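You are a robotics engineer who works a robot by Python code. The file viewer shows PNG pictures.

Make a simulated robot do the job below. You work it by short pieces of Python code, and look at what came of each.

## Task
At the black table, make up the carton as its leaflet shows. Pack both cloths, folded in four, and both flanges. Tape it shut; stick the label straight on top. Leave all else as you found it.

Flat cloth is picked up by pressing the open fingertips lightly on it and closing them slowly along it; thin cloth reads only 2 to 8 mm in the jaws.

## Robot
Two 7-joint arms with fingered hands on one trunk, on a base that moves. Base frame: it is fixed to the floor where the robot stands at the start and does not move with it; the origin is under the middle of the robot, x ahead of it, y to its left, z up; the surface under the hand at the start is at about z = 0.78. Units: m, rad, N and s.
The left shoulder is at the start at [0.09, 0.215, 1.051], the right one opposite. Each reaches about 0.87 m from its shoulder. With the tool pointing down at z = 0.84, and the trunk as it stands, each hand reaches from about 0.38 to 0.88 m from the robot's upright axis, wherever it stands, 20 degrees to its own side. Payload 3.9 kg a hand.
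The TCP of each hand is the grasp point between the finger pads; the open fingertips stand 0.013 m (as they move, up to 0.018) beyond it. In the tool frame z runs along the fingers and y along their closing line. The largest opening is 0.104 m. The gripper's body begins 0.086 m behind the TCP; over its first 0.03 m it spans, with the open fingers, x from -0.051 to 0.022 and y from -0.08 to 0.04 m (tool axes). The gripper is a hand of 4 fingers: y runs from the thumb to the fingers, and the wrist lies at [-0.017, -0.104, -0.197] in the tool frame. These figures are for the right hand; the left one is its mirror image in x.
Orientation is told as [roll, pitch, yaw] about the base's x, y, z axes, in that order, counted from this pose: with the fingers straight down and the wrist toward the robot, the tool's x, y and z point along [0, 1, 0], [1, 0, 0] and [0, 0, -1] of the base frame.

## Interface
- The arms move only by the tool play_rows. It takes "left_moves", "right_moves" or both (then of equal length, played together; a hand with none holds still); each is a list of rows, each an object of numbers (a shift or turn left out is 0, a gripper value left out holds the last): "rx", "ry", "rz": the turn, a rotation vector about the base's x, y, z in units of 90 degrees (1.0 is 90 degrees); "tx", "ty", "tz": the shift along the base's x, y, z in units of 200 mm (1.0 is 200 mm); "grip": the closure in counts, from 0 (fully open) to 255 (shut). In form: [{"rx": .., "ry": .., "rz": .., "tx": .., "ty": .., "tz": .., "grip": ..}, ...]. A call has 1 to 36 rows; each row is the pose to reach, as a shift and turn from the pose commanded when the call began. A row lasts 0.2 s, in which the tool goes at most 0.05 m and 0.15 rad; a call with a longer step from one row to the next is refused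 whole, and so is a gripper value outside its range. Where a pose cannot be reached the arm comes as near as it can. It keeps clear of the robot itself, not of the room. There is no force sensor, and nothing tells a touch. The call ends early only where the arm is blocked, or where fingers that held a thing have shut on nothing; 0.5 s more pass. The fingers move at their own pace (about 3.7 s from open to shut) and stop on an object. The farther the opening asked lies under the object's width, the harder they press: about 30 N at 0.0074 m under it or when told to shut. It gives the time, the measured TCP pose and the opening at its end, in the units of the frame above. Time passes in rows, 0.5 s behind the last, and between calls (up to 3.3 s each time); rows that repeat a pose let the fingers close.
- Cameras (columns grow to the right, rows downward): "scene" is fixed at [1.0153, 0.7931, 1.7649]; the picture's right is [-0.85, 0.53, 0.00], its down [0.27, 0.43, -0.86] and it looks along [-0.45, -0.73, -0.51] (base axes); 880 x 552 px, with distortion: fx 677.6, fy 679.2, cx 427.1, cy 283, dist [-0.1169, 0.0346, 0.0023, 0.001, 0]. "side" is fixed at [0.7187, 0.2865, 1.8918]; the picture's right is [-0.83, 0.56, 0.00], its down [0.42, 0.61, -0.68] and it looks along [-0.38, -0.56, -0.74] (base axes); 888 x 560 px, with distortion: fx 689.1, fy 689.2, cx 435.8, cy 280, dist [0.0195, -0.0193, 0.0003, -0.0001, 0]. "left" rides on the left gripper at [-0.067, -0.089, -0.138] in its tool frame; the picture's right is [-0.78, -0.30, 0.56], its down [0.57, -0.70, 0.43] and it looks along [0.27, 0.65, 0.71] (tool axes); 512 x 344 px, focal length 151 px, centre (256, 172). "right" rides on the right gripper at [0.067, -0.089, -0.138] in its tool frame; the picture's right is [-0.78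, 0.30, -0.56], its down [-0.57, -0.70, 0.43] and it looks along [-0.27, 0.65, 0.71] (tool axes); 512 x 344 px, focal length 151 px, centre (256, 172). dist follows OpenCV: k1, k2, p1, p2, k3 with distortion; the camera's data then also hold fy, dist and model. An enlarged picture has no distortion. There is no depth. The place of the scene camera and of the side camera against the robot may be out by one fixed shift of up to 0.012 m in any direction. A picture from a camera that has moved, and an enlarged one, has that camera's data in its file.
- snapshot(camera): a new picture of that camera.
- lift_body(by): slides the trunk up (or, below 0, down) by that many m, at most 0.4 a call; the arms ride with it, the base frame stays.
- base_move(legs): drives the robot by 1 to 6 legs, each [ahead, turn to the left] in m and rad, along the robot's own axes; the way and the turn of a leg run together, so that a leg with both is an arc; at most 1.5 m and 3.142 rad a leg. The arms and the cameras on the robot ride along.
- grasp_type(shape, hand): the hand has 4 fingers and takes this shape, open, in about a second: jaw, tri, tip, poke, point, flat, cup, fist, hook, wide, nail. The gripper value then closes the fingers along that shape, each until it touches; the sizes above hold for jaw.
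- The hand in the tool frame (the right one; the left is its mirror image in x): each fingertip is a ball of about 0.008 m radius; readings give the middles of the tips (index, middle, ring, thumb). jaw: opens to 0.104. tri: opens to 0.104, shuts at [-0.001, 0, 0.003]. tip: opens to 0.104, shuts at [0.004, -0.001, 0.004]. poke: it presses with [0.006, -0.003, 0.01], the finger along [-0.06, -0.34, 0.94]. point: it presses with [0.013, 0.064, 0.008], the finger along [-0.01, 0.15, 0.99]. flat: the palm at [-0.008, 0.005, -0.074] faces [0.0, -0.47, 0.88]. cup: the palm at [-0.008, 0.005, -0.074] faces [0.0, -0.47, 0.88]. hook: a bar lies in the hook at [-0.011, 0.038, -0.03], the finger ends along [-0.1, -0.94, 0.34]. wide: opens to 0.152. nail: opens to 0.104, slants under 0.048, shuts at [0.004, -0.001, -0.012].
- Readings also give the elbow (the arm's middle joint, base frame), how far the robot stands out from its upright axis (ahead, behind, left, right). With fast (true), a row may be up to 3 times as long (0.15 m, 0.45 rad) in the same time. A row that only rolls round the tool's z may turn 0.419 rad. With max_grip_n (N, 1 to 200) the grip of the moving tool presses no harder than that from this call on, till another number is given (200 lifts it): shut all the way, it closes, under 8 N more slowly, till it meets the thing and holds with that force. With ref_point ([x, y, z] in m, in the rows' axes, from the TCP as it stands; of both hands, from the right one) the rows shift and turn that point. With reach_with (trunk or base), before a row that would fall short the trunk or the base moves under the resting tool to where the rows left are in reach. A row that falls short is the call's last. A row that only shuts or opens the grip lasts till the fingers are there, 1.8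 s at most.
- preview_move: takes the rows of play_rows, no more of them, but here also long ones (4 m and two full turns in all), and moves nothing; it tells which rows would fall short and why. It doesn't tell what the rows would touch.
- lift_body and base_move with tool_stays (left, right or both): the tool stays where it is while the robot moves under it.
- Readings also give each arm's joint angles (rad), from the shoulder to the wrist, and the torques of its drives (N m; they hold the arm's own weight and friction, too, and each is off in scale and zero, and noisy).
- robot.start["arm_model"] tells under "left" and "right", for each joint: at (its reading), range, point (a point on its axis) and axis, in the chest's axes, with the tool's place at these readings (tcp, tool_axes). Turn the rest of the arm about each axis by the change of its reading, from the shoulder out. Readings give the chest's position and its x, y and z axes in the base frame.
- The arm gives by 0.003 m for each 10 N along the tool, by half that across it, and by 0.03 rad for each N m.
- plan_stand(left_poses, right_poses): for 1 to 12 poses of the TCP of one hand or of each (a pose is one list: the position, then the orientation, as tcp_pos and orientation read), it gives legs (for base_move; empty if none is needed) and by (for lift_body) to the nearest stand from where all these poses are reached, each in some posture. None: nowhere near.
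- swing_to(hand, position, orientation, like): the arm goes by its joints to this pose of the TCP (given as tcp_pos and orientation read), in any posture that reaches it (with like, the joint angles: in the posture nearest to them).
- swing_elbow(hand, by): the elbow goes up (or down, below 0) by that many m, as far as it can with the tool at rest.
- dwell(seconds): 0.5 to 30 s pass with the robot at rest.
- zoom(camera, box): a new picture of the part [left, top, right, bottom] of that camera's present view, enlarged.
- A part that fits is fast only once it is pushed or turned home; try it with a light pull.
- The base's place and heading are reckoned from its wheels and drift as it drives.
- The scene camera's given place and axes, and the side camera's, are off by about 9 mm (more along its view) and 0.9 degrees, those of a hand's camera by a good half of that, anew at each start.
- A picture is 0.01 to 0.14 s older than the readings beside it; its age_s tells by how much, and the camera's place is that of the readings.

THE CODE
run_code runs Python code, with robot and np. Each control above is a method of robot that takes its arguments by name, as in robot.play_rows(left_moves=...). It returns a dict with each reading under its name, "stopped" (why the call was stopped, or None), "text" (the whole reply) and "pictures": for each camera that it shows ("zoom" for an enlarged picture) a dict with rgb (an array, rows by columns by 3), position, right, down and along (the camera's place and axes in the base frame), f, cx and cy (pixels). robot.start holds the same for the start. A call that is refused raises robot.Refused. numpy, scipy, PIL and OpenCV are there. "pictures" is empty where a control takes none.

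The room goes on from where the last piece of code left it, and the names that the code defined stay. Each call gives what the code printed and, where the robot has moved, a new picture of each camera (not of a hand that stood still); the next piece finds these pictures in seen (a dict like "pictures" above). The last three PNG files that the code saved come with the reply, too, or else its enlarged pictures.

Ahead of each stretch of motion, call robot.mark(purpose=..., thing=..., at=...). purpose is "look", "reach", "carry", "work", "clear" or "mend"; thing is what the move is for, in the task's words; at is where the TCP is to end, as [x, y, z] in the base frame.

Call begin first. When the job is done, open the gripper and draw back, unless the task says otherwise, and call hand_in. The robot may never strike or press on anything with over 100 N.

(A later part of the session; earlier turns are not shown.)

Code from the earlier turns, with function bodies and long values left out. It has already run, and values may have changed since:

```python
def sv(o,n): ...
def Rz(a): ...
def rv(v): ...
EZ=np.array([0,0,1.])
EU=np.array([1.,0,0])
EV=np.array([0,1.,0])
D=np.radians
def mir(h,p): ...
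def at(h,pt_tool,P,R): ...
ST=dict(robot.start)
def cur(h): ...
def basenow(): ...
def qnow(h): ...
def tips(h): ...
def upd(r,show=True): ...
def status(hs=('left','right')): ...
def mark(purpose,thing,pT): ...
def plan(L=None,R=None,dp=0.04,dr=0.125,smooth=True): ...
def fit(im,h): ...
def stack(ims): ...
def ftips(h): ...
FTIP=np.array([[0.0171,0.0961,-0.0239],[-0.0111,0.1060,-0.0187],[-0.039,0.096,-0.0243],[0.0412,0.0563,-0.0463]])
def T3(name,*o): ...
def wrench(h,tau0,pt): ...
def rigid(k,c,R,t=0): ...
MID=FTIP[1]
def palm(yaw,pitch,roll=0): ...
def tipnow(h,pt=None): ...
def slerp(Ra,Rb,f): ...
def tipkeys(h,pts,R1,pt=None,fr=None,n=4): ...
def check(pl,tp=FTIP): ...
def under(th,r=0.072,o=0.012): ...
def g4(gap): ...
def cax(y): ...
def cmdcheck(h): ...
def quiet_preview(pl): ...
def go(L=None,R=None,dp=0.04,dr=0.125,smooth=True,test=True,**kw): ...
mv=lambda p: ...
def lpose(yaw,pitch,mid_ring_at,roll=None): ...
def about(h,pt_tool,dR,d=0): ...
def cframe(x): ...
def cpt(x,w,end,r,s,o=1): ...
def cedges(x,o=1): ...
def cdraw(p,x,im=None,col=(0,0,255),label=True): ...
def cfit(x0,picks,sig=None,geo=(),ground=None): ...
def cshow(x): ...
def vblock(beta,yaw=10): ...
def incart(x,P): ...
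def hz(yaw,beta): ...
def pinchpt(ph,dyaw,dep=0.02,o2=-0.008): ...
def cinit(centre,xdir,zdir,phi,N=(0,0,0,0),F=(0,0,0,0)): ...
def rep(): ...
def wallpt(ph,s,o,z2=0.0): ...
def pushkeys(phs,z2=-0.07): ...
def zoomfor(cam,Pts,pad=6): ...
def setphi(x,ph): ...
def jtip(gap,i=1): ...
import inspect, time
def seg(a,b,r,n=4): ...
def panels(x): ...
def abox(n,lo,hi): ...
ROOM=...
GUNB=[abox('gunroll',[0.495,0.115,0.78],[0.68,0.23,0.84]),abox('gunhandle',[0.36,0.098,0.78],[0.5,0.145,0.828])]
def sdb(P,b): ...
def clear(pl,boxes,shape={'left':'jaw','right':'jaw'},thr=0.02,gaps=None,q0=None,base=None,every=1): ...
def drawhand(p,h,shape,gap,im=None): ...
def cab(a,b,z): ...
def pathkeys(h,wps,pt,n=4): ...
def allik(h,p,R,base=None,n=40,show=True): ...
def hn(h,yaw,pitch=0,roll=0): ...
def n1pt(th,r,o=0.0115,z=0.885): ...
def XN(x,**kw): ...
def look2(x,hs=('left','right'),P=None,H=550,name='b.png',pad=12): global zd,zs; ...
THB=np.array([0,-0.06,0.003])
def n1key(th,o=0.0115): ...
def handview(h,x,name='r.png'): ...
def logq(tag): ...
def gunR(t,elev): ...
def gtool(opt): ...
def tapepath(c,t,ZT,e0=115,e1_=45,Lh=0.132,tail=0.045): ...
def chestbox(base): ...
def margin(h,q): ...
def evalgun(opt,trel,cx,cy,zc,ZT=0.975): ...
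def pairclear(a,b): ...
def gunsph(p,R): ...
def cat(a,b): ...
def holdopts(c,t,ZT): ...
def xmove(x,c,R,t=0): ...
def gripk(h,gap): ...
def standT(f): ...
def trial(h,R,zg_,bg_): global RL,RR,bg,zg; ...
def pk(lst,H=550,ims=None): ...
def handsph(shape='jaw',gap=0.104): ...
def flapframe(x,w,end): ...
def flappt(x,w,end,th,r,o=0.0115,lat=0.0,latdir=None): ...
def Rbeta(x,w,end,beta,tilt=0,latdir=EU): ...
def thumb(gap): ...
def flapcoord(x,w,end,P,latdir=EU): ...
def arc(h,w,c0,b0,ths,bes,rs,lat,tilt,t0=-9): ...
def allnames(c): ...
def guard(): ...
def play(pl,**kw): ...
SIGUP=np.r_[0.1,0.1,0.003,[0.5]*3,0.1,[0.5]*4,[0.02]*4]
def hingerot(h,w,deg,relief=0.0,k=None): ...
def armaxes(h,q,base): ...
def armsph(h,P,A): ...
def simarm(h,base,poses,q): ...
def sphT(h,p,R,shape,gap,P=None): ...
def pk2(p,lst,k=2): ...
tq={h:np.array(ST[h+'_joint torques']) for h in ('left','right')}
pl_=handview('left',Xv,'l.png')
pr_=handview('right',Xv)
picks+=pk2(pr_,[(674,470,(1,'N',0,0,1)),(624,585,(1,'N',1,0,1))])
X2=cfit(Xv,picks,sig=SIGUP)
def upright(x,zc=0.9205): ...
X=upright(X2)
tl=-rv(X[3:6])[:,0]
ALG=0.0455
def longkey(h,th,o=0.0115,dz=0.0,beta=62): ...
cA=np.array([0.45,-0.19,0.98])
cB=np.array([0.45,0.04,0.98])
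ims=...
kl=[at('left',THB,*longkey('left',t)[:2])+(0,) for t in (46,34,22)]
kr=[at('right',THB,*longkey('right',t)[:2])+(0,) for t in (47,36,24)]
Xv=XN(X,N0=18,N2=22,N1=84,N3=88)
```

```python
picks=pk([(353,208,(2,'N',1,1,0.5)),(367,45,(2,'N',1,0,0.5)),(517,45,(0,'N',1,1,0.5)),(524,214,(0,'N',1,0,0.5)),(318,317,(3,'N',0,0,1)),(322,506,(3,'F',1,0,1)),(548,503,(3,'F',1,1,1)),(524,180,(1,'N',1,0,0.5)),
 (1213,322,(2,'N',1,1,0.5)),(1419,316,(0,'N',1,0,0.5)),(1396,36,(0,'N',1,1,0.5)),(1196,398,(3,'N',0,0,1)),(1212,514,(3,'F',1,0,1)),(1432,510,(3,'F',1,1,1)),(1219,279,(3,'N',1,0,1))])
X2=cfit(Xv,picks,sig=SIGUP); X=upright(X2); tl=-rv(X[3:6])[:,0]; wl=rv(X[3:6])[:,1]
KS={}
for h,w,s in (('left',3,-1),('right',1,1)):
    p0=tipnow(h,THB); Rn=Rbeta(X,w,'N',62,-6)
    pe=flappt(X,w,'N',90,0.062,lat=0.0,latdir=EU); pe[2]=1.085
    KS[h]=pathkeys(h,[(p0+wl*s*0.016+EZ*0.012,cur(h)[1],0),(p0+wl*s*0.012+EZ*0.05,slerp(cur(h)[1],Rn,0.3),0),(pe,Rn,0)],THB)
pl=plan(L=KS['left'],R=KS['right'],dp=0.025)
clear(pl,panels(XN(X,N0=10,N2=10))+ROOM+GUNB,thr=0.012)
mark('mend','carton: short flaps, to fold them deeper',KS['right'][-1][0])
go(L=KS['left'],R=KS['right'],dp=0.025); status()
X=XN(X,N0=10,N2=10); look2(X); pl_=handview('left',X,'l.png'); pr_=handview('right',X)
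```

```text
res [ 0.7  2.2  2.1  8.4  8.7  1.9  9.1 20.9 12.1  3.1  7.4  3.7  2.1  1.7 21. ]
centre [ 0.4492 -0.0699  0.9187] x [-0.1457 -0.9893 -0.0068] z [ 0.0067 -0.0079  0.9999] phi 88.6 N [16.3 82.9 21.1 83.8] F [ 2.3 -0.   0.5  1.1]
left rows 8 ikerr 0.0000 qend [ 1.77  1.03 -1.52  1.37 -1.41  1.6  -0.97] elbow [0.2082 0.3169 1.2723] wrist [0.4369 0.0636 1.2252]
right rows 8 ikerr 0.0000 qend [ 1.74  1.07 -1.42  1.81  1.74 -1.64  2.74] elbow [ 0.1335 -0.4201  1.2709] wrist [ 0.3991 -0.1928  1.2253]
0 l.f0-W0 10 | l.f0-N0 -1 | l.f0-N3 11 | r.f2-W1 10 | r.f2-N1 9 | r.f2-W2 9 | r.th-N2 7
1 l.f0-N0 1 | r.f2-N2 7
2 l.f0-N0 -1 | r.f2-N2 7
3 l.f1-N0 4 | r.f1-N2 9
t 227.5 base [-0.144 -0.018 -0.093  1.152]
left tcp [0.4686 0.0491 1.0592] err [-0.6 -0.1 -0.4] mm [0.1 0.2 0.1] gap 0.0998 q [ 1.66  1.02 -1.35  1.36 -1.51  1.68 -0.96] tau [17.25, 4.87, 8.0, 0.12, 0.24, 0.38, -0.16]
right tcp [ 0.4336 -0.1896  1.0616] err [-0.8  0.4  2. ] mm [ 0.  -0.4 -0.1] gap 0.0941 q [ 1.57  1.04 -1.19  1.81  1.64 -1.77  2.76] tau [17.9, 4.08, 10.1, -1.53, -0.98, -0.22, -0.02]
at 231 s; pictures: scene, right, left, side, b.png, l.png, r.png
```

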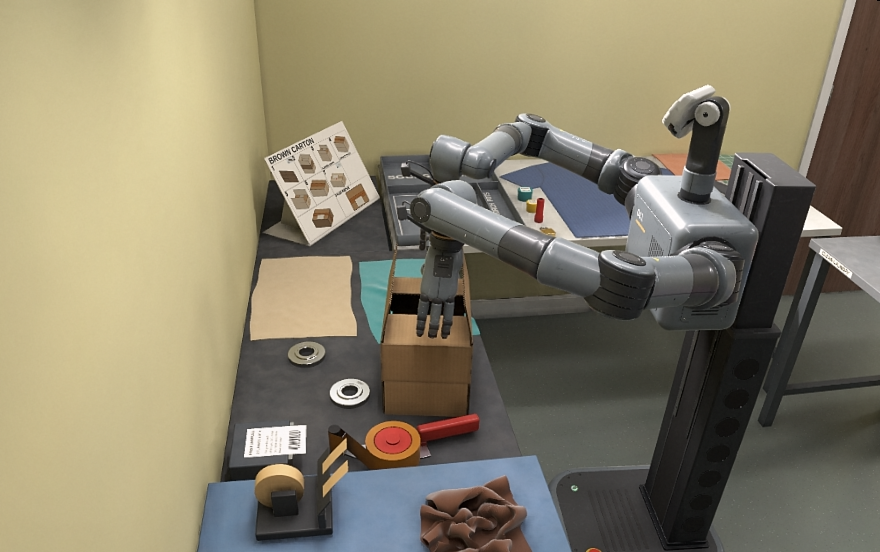

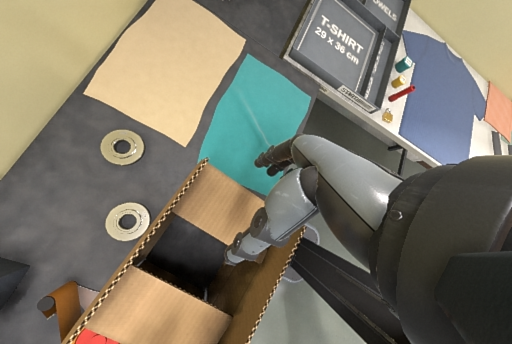

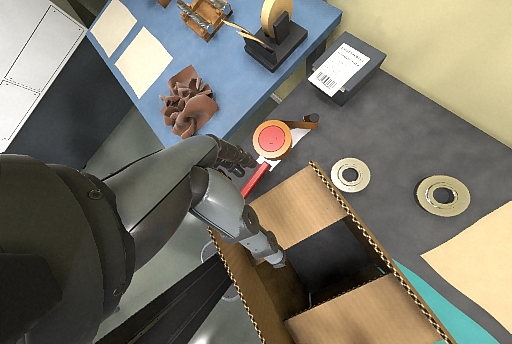

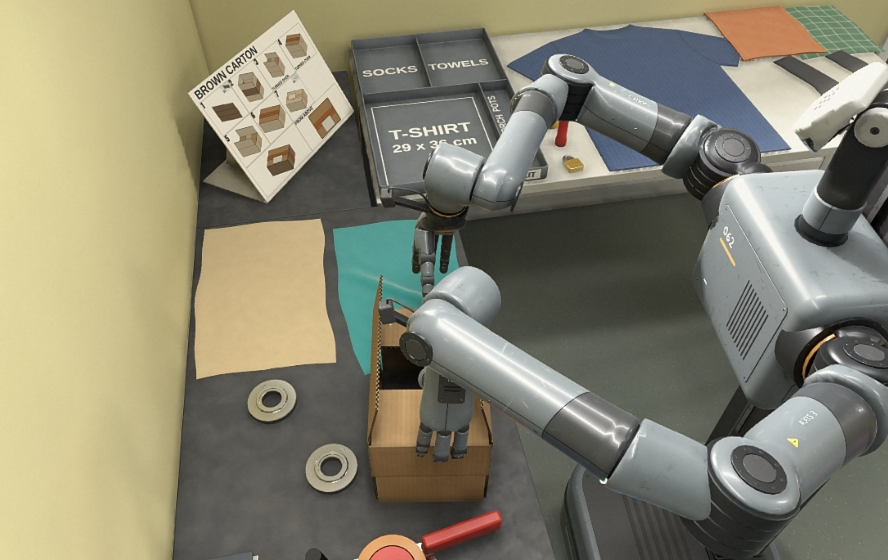

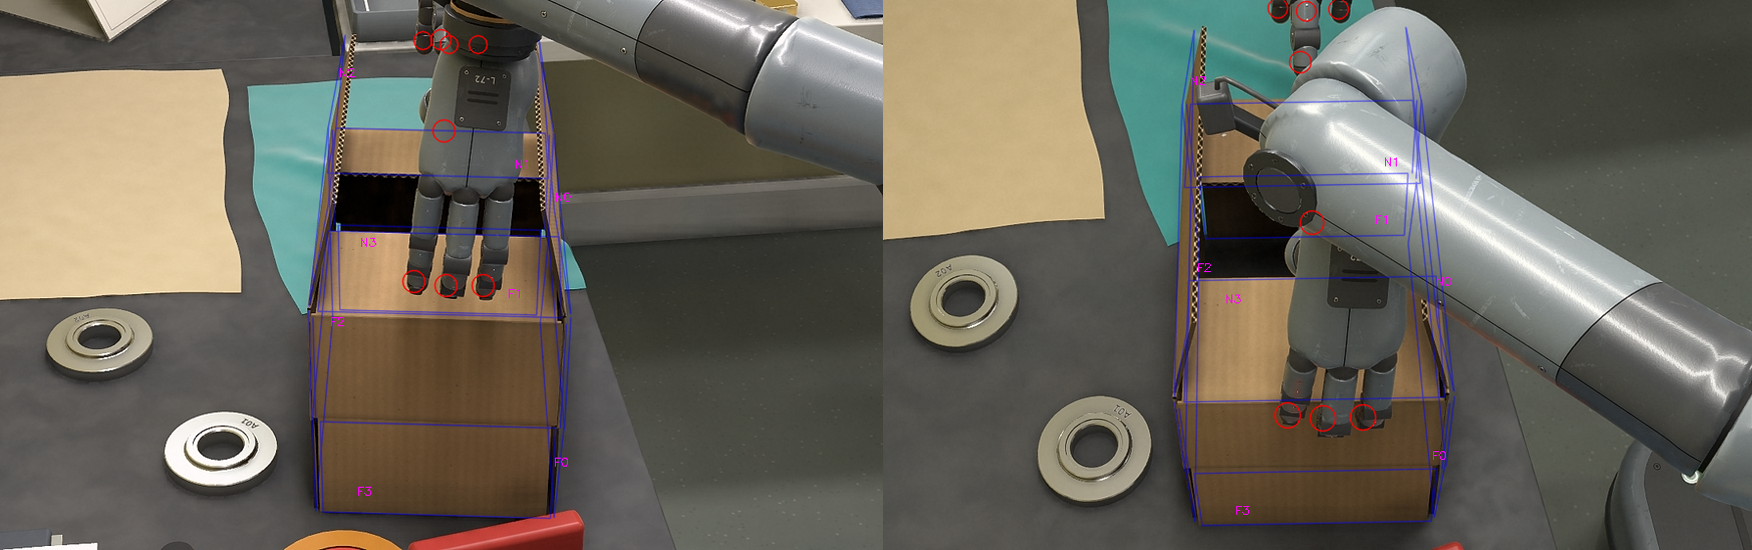

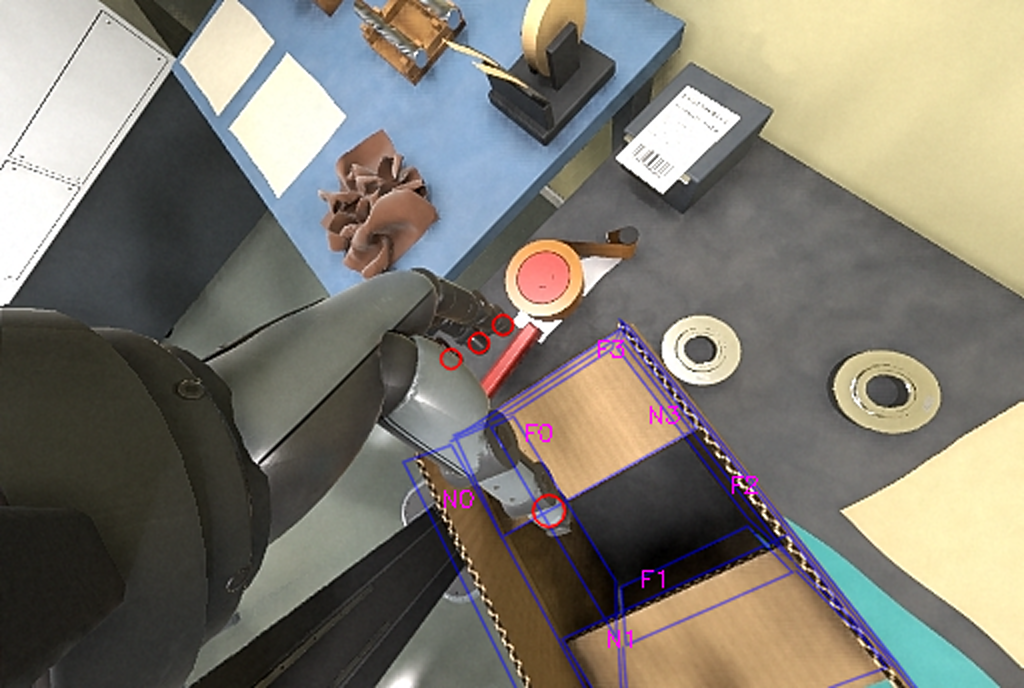

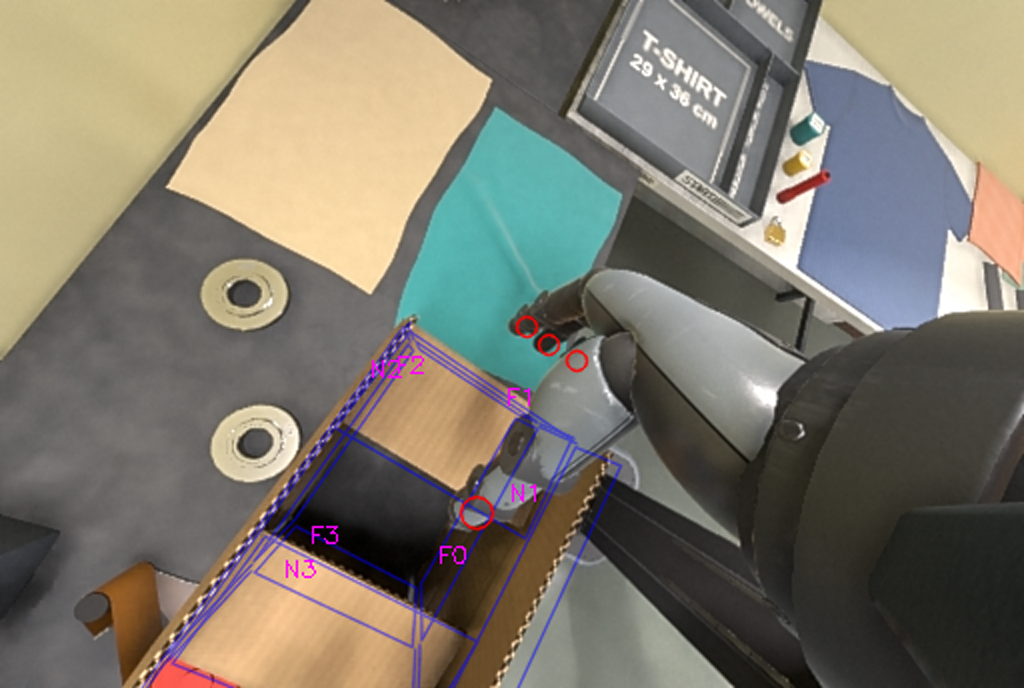

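```python
X=XN(X,N0=13,N2=12)
def armclear(h,k,boxes,gap,q,skip=None,shape='jaw'):
    r=simarm(h,basenow(),[k[:2]],q)[0]; C_,rr,N=sphT(h,k[0],k[1],shape,gap,r[3]); N=np.array(N); m=1; mn=''
    for b in boxes:
        d=sdb(C_,b)-rr
        if skip: d=skip(b[0],N,d)
        if d.min()<m: m=d.min(); mn=N[d.argmin()]+'-'+b[0]
    return m,mn,r,(C_,rr,list(N))
t0=time.time()
for h,w in (('right',1),('left',3)):
    res=[]
    def skip(n,N,d):
        if n=='N%d'%w: d=np.where(N=='th',1,d)
        if n=='W%d'%w: d=np.where(N=='th',d+0.003,d)
        return d
    for gap,be,r_ in ((0.104,86,0.055),(0.07,80,0.052),(0.07,86,0.052),(0.07,86,0.045)):
        for lat in (-0.01,0.01,0.025):
            for tilt in (-4,-10,-16):
                k=at(h,thumb(gap),flappt(X,w,'N',160,r_,lat=lat,latdir=EU),Rbeta(X,w,'N',be,tilt))
                m,mn,r,_=armclear(h,k,panels(XN(X,N1=160,N3=160)),gap,qnow(h),skip)
                res.append((round(float(m),3),gap,be,r_,lat,tilt,str(mn),round(float(margin(h,r[0])),2),round(float(r[1]),3)))
    for x_ in sorted(res,reverse=True)[:6]: print(h,x_)
    for be in (22,30):
        k=at(h,MID,flappt(X,w,'N',160,0.06,lat=0.0,latdir=EU),Rbeta(X,w,'N',be,-4))
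        m,mn,r,_=armclear(h,k,[b for b in panels(XN(X,N1=160,N3=160)) if b[0]!='N%d'%w],0.1,qnow(h),shape='flat'); print('flat',be,round(m,3),mn,np.round(r[0],2),r[1])
```

```text
right (0.007, 0.07, 86, 0.045, 0.025, -10, 'cam-N2', 0.12, 0.0)
right (0.003, 0.07, 86, 0.045, 0.025, -4, 'cam-N2', 0.16, 0.0)
right (0.003, 0.07, 80, 0.052, 0.025, -10, 'cam-N2', 0.13, 0.0)
right (0.002, 0.07, 86, 0.045, 0.01, -4, 'cam-N2', 0.15, 0.0)
right (0.001, 0.07, 86, 0.045, 0.01, -10, 'arm-N0', 0.08, 0.0)
right (0.0, 0.07, 86, 0.052, 0.025, -10, 'cam-N2', 0.11, 0.0)
flat 22 0.008 f1-W1 [ 1.22  1.09 -1.03  1.86  1.78 -1.15  2.6 ] 1.740386097468542e-05
flat 30 0.016 f1-W1 [ 1.3   1.02 -1.1   1.83  1.7  -1.25  2.69] 2.8592939388338493e-05
left (0.008, 0.07, 86, 0.045, 0.025, -10, 'cam-N2', 0.36, 0.0)
left (0.004, 0.07, 80, 0.052, 0.025, -10, 'cam-N2', 0.44, 0.0)
left (0.002, 0.07, 86, 0.045, 0.025, -4, 'cam-N2', 0.31, 0.0)
left (0.002, 0.07, 86, 0.045, 0.01, -4, 'cam-N2', 0.3, 0.0)
left (0.001, 0.07, 86, 0.052, 0.025, -10, 'cam-N2', 0.37, 0.0)
left (-0.001, 0.07, 86, 0.045, 0.01, -10, 'arm-N0', 0.35, 0.0)
flat 22 0.008 f1-W3 [ 1.26  1.03 -1.17  1.38 -1.13  1.23 -1.15] 5.219430216520243e-06
flat 30 0.016 f1-W3 [ 1.35  0.98 -1.22  1.38 -1.24  1.28 -1.04] 3.6131426421903716e-06
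at 231 s; pictures: none, as the robot has not moved
```

```python
SH={'left':'flat','right':'flat'}
def fkey(h,w,th,r,be,o=0.0115): return (flappt(X,w,'N',th,r,o,lat=-0.004,latdir=EU),Rbeta(X,w,'N',be,-4),0)
KS={};KF={}; ths=(85,105,125,145,162)
for h,w in (('left',3),('right',1)):
    p0=tipnow(h,MID); a=fkey(h,w,80,0.066,30,0.016)
    KS[h]=pathkeys(h,[(np.r_[(p0*0.35+a[0]*0.65)[:2],1.03],slerp(cur(h)[1],a[1],0.7),0),a],MID)
    KF[h]=[at(h,MID,*fkey(h,w,t,0.066-0.004*i/4,30+i)[:2])+(0,) for i,t in enumerate(ths)]
pl=plan(L=KS['left'],R=KS['right'],dp=0.03)
clear(pl,panels(X)+ROOM,shape=SH,thr=0.012)
qq={h:simarm(h,basenow(),[x[:2] for x in pl[h]],qnow(h))[-1][0] for h in pl}
clear(KF,lambda i:[b for b in panels(X) if b[0] not in('N1','N3')],shape=SH,q0=qq,thr=0.012)
t=quiet_preview(plan(L=KS['left']+KF['left'],R=KS['right']+KF['right'],dp=0.03)).split('\n')[0]; print(t)
mark('mend','carton: short flaps, to fold them deeper',KS['right'][-1][0])
for h in SH: upd(robot.grasp_type(shape='flat',hand=h))
go(L=KS['left'],R=KS['right'],dp=0.03); status()
look2(X)
```

```text
left rows 7 ikerr 0.0000 qend [ 1.55  0.96 -1.28  1.35 -1.13  1.35 -0.97] elbow [0.2247 0.3137 1.2191] wrist [0.4373 0.0271 1.2148]
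right rows 7 ikerr 0.0000 qend [ 1.57  1.   -1.2   1.76  1.88 -1.27  2.73] elbow [ 0.1484 -0.419   1.2313] wrist [ 0.4117 -0.1585  1.2149]
6 l.f1-N3 9 | r.f1-N1 8
left rows 5 ikerr 0.0000 qend [ 1.46  0.98 -1.37  1.39 -1.21  1.25 -1.01] elbow [0.2218 0.3262 1.1952] wrist [0.44   0.0435 1.1336]
right rows 5 ikerr 0.0000 qend [ 1.5   1.03 -1.34  1.83  1.78 -1.16  2.72] elbow [ 0.1435 -0.4303  1.2119] wrist [ 0.4088 -0.1749  1.1336]
every row is in reach
t 237.4 base [-0.144 -0.018 -0.091  1.152]
left tcp [ 0.4465 -0.0726  1.0779] err [-0.4 -0.1 -0.3] mm [-0.1  0.1  0.1] gap 0.0959 q [ 1.47  0.93 -1.15  1.34 -1.22  1.41 -0.94] tau [18.28, 5.04, 8.87, 2.02, 0.7, 0.07, -0.39]
right tcp [ 0.4532 -0.0668  1.0794] err [-0.9  1.   1.2] mm [-0.1 -0.1  0.2] gap 0.0 q [ 1.43  0.95 -1.02  1.77  1.77 -1.38  2.76] tau [17.37, 5.03, 10.8, -0.54, -0.74, 0.35, -0.08]
at 237 s; pictures: scene, right, left, side, b.png
```

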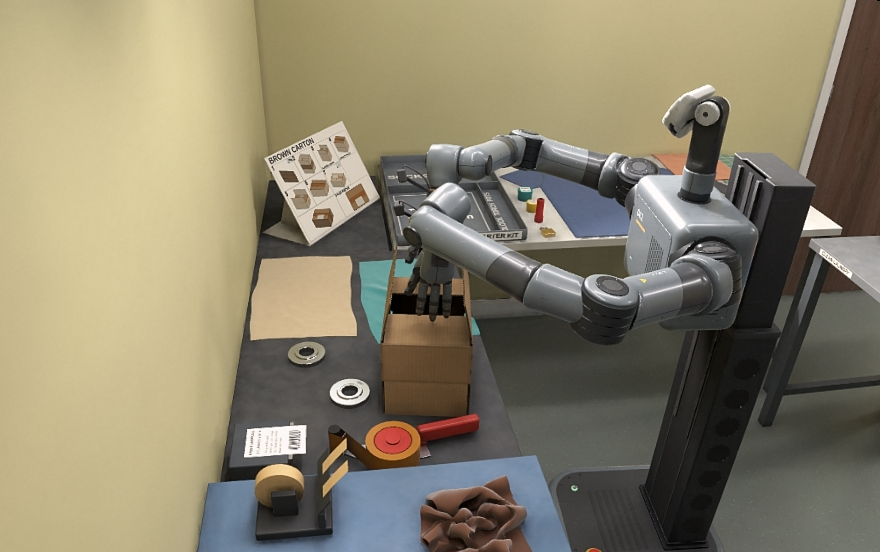

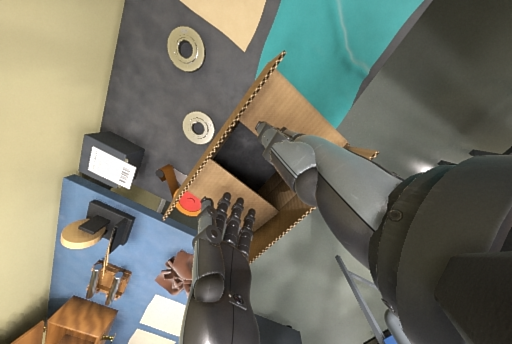

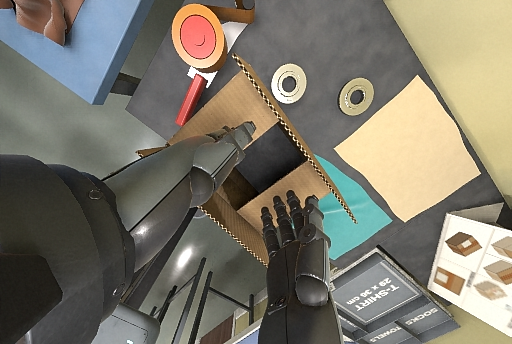

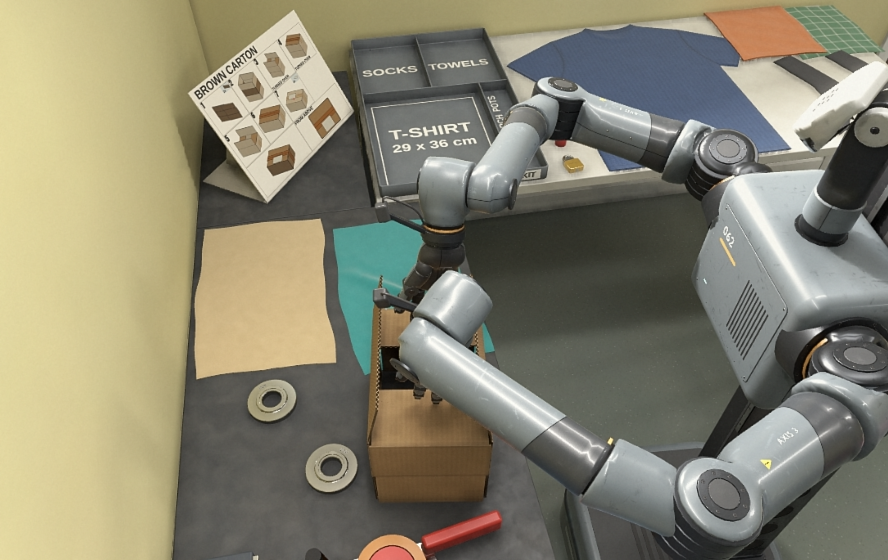

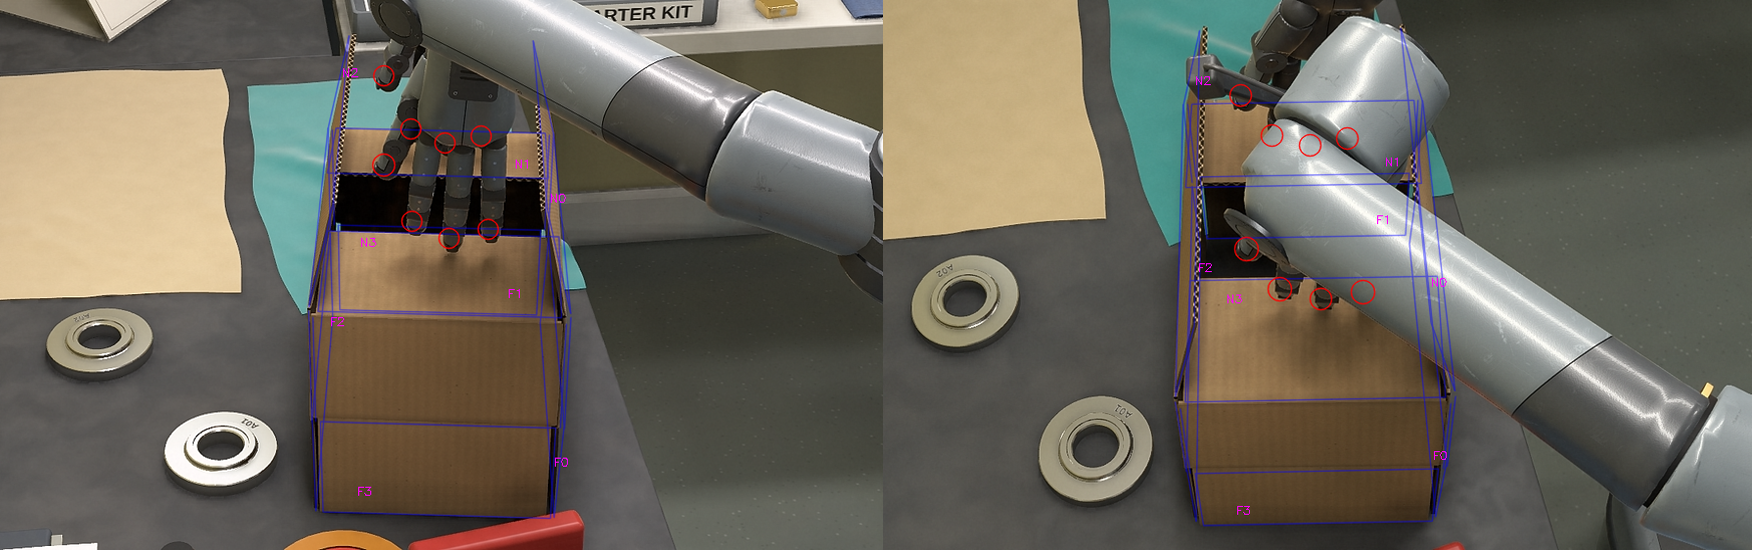

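```python
tq={h:np.array(ST[h+'_joint torques']) for h in ('left','right')}
mark('mend','carton: fold the short flaps deeper',KF['right'][-1][0])
go(L=KF['left'],R=KF['right'],dp=0.018); status()
for h,w in (('left',3),('right',1)): print(h,'force',wrench(h,tq[h],tips(h)[1]),flapcoord(X,w,'N',tips(h)[1]),ST[h+'_fingertips'])
Xv=XN(X,N1=158,N3=158); pl_=handview('left',Xv,'l.png'); pr_=handview('right',Xv)
```

```text
t 239.2 base [-0.144 -0.018 -0.091  1.155]
left tcp [ 0.4518 -0.0466  0.9908] err [ 0.1 -0.2  0.2] mm [-0.1 -0.   0.3] gap 0.0959 q [ 1.36  0.95 -1.23  1.39 -1.31  1.31 -0.98] tau [17.17, 5.04, 7.64, 1.95, 0.18, 0.53, -0.16]
right tcp [ 0.4488 -0.0912  0.9915] err [-1.1  2.8  0.9] mm [ 0.5 -0.3  0.3] gap 0.0 q [ 1.32  0.99 -1.13  1.84  1.65 -1.28  2.74] tau [16.47, 6.85, 10.39, -0.86, -1.08, -0.33, -0.07]
left force [-0.2279  1.8408 -2.4134] (np.float64(158.92135799642776), np.float64(0.06289165661133041), np.float64(-0.004514759358627261)) [[-0.0173, 0.0956, -0.0248], [0.0113, 0.1037, -0.0168], [0.0394, 0.0971, -0.0245], [-0.0408, 0.0558, -0.0464]]
right force [-0.3332 -2.7746 -0.0443] (np.float64(157.44771852469322), np.float64(0.06255735017244979), np.float64(-0.004381139203874262)) [[0.017, 0.0961, -0.0243], [-0.0105, 0.1038, -0.0186], [-0.0393, 0.0958, -0.0227], [0.041, 0.0558, -0.0463]]
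at 239 s; pictures: scene, right, left, side, l.png, r.png
```

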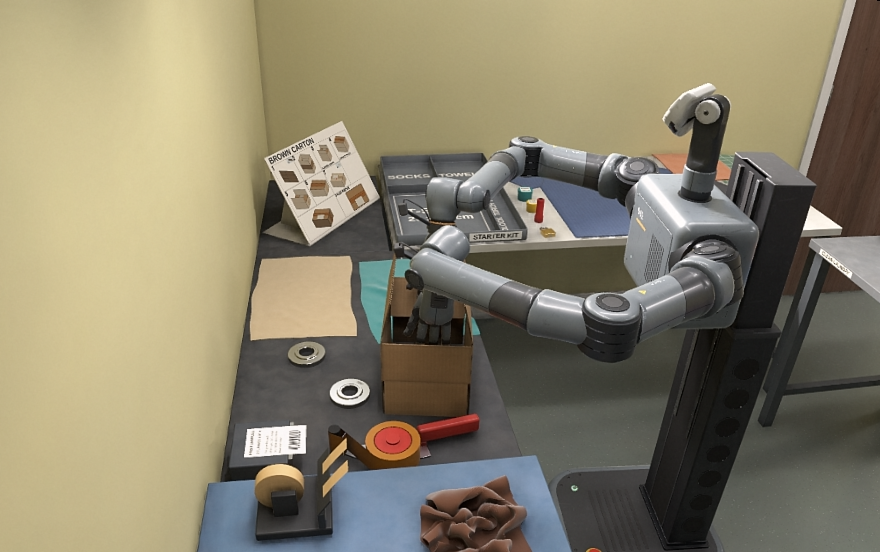

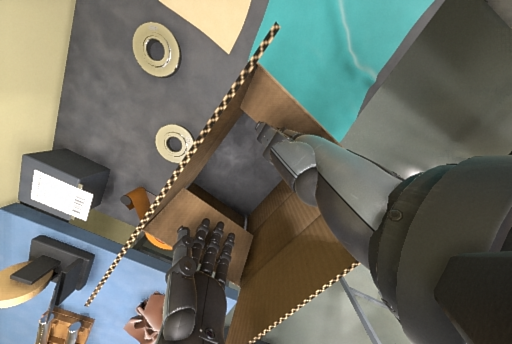

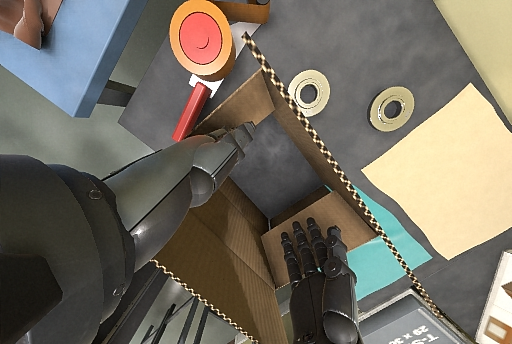

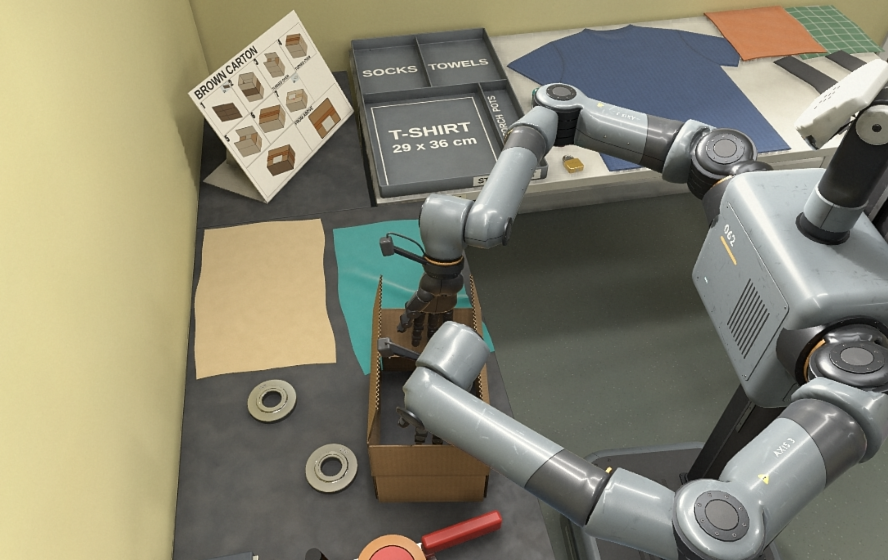

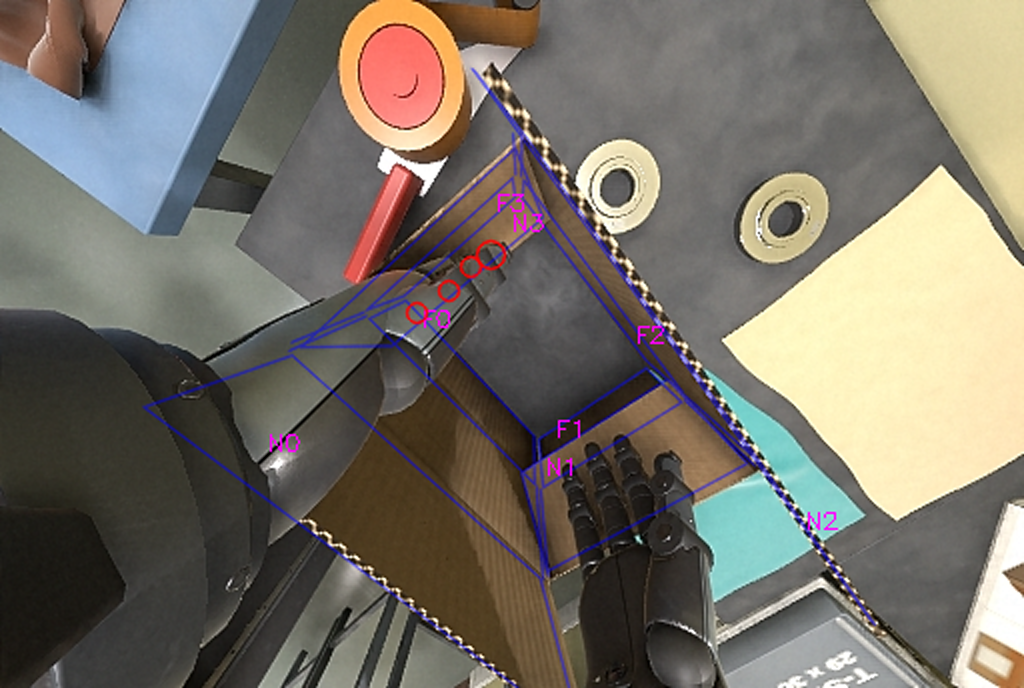

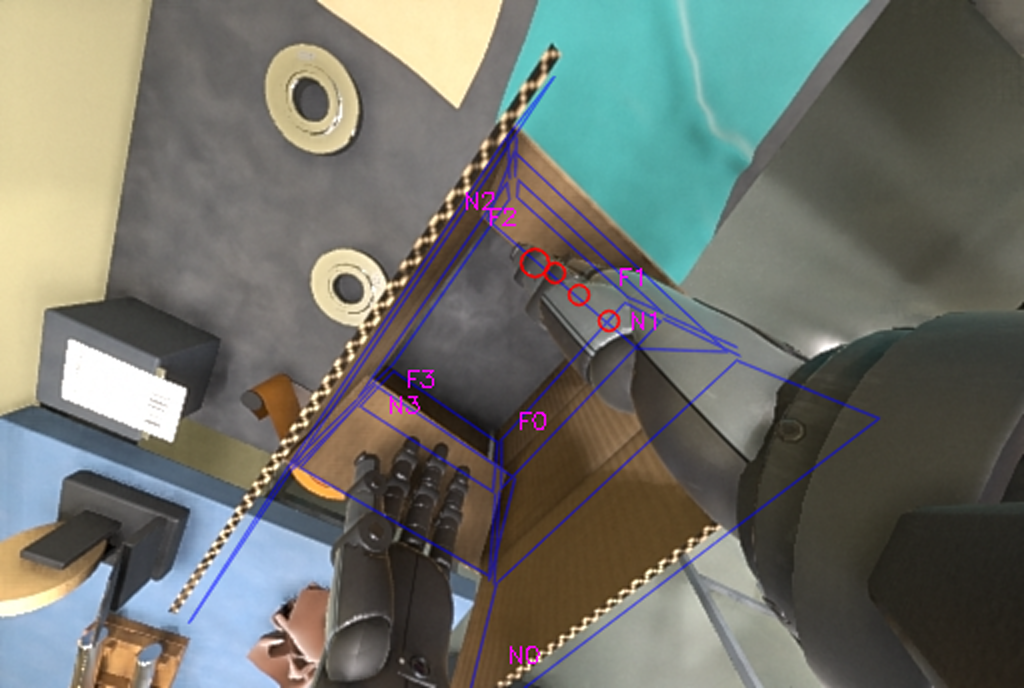

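```python
Xt=xmove(X,X[:3],Rz(D(96-81.6))); tl=-rv(Xt[3:6])[:,0]
def flatfold(h,x,w,end,ws,th,rmid,R,gap=0.0,along=0.0):
    """pose with the flat fingertips touching the outer face of flap w at angle th"""
    H,nin,up,d=flapframe(x,w,end); t=D(th); f=up*np.cos(t)+nin*np.sin(t); n=-nin*np.cos(t)+up*np.sin(t)
    Tp=mir(h,FTIP[:3]+np.array([0,0.88,0.47])*0.002)@R.T; mdl=Tp[1]
    o=0.0032+0.008+gap+((mdl-Tp)@n).max()
    d=d if d@EV>0 else -d
    return (H+d*along+f*rmid+n*o-mdl,R,0)
RLf=Rbeta(Xt,3,'N',5,-3); RRf=Rbeta(Xt,1,'N',5,-8)
ths=(12,25,40,55,70,82,90); rm=(0.058,0.056,0.053,0.05,0.048,0.048,0.048)
KF={'left':[flatfold('left',Xt,2,'N',3,t,r,RLf) for t,r in zip(ths,rm)],'right':[flatfold('right',Xt,0,'N',1,t,r,RRf) for t,r in zip(ths,rm)]}
KS={}
for h,w,ws,R in (('left',2,3,RLf),('right',0,1,RRf)):
    a=flatfold(h,Xt,w,'N',ws,12,0.058,R,gap=0.014); pa=a[0]+R@mir(h,MID)
    w1=[fkey(h,ws,t,0.064,32) for t in (135,100)]; p1=w1[-1][0]
    KS[h]=pathkeys(h,w1+[(np.r_[(p1*0.8+pa*0.2)[:2],1.06],slerp(w1[0][1],R,0.45),0),(np.r_[(p1*0.12+pa*0.88)[:2],1.09],R,0),(pa,R,0)],MID)
pl=plan(L=KS['left'],R=KS['right'],dp=0.035)
clear(pl,[b for b in panels(X) if b[0] not in('N1','N3')]+ROOM,shape=SH,thr=0.012)
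qq={h:simarm(h,basenow(),[x[:2] for x in pl[h]],qnow(h))[-1][0] for h in pl}
clear(KF,lambda i:panels(XN(Xt,N0=ths[i],N2=ths[i],N1=92,N3=92)),shape=SH,q0=qq,thr=0.006)
print(quiet_preview(plan(L=KS['left']+KF['left'],R=KS['right']+KF['right'],dp=0.035)).split('\n')[0])
for h,w in (('left',2),('right',0)):
    for k in KF[h][::3]: print(h,[np.round(flapcoord(Xt,w,'N',k[0]+k[1]@mir(h,p),EV),3) for p in FTIP[:3]])
```

```text
left rows 11 ikerr 0.0000 qend [ 1.47  0.7  -1.11  0.75 -0.93  1.26 -1.16] elbow [0.2495 0.2521 1.1857] wrist [0.5516 0.0584 1.2284]
right rows 11 ikerr 0.0000 qend [ 1.2   1.33 -0.77  2.19  2.23 -1.04  2.43] elbow [ 0.0643 -0.4966  1.2007] wrist [ 0.3021 -0.2019  1.2258]
5 r.f2-N0 9
10 l.f2-N2 10
left rows 7 ikerr 0.0000 qend [ 1.28  0.94 -1.1   1.32 -1.01  1.01 -0.96] elbow [0.2208 0.3298 1.1591] wrist [0.4663 0.0494 1.1723]
right rows 7 ikerr 0.0000 qend [ 1.19  1.09 -0.88  1.9   2.08 -1.08  2.31] elbow [ 0.1172 -0.4614  1.1622] wrist [ 0.3845 -0.1932  1.1702]
0 l.f2-N2 0 | r.f0-N0 1
1 l.f2-N2 1 | r.f0-N0 1
2 l.f2-N2 1 | r.f0-N0 1
3 l.f2-N2 1 | r.f0-N0 2
4 l.f2-N2 2 | r.f1-N0 2
5 l.f1-N2 2 | r.f1-N0 2
6 l.f1-N2 2 | r.f1-N0 2 | L.f2-R.f0 15
every row is in reach
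left [array([-26.51 ,   0.093,   0.004]), array([-10.565,   0.07 ,   0.001]), array([11.996,  0.074,  0.006])]
left [array([13.045,  0.058,  0.004]), array([44.127,  0.054,  0.001]), array([54.166,  0.08 ,  0.006])]
left [array([60.369,  0.03 ,  0.004]), array([88.181,  0.048,  0.001]), array([82.243,  0.079,  0.006])]
right [array([11.749,  0.079, -0.006]), array([-8.579,  0.068, -0.001]), array([-27.631,   0.087,  -0.005])]
right [array([54.044,  0.081, -0.006]), array([49.559,  0.052, -0.001]), array([17.078,  0.048, -0.005])]
right [array([78.252,  0.078, -0.006]), array([88.186,  0.048, -0.001]), array([68.892,  0.024, -0.005])]
at 239 s; pictures: scene, side
```

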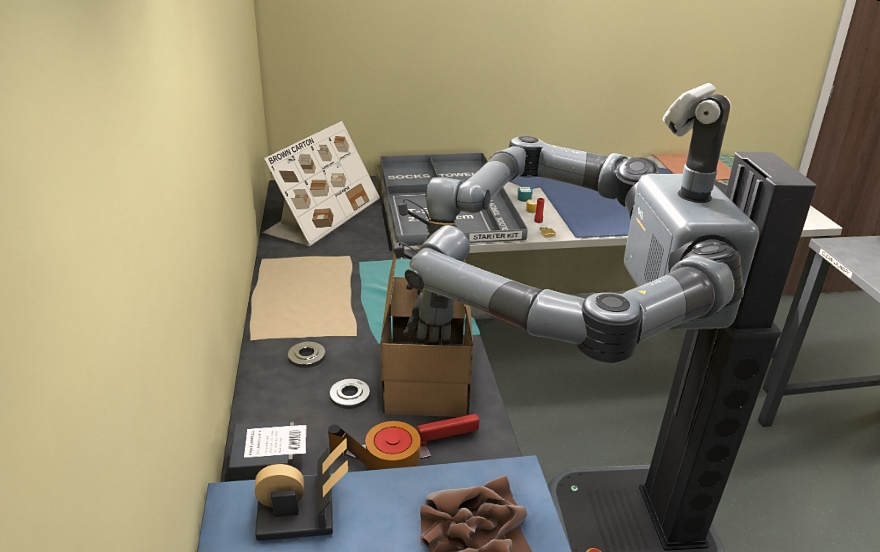

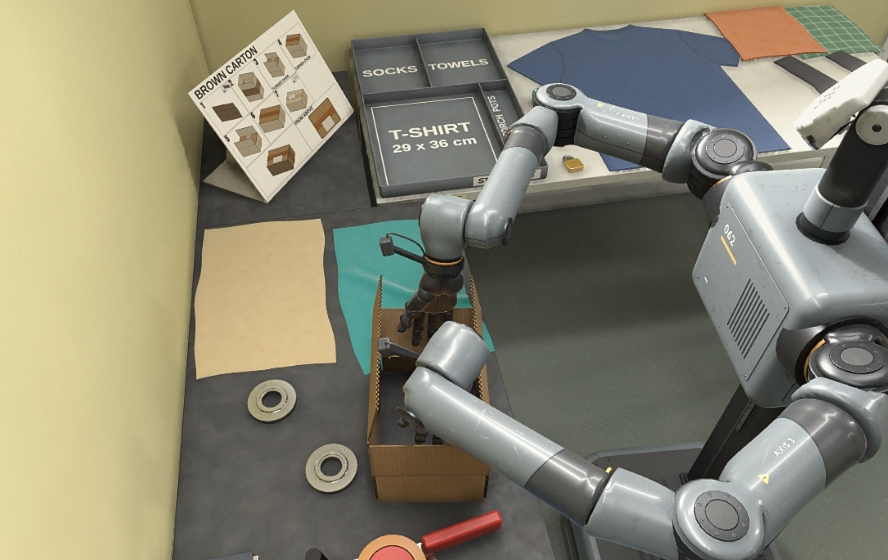

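```python
mark('reach','carton: long flaps',KS['right'][-1][0])
go(L=KS['left'],R=KS['right'],dp=0.035); status()
tq={h:np.array(ST[h+'_joint torques']) for h in ('left','right')}
X=XN(X,N1=92,N3=92); look2(X); pl_=handview('left',X,'l.png'); pr_=handview('right',X)
```

```text
t 242.0 base [-0.144 -0.018 -0.091  1.152]
left tcp [ 0.584  -0.0853  1.1449] err [-0.5 -0.1 -0.2] mm [-0.2 -0.1 -0.1] gap 0.0959 q [ 1.46  0.68 -1.04  0.74 -1.    1.28 -1.15] tau [20.74, 5.59, 6.06, 3.66, 0.91, -0.06, -0.26]
right tcp [ 0.318  -0.053   1.1462] err [-0.5  1.2  1.7] mm [ 0.1 -0.  -0.1] gap 0.0 q [ 1.13  1.28 -0.66  2.19  2.17 -1.09  2.48] tau [14.13, 5.23, 9.69, -1.11, -0.48, 0.63, -0.03]
at 242 s; pictures: scene, right, left, side, b.png, l.png, r.png
```

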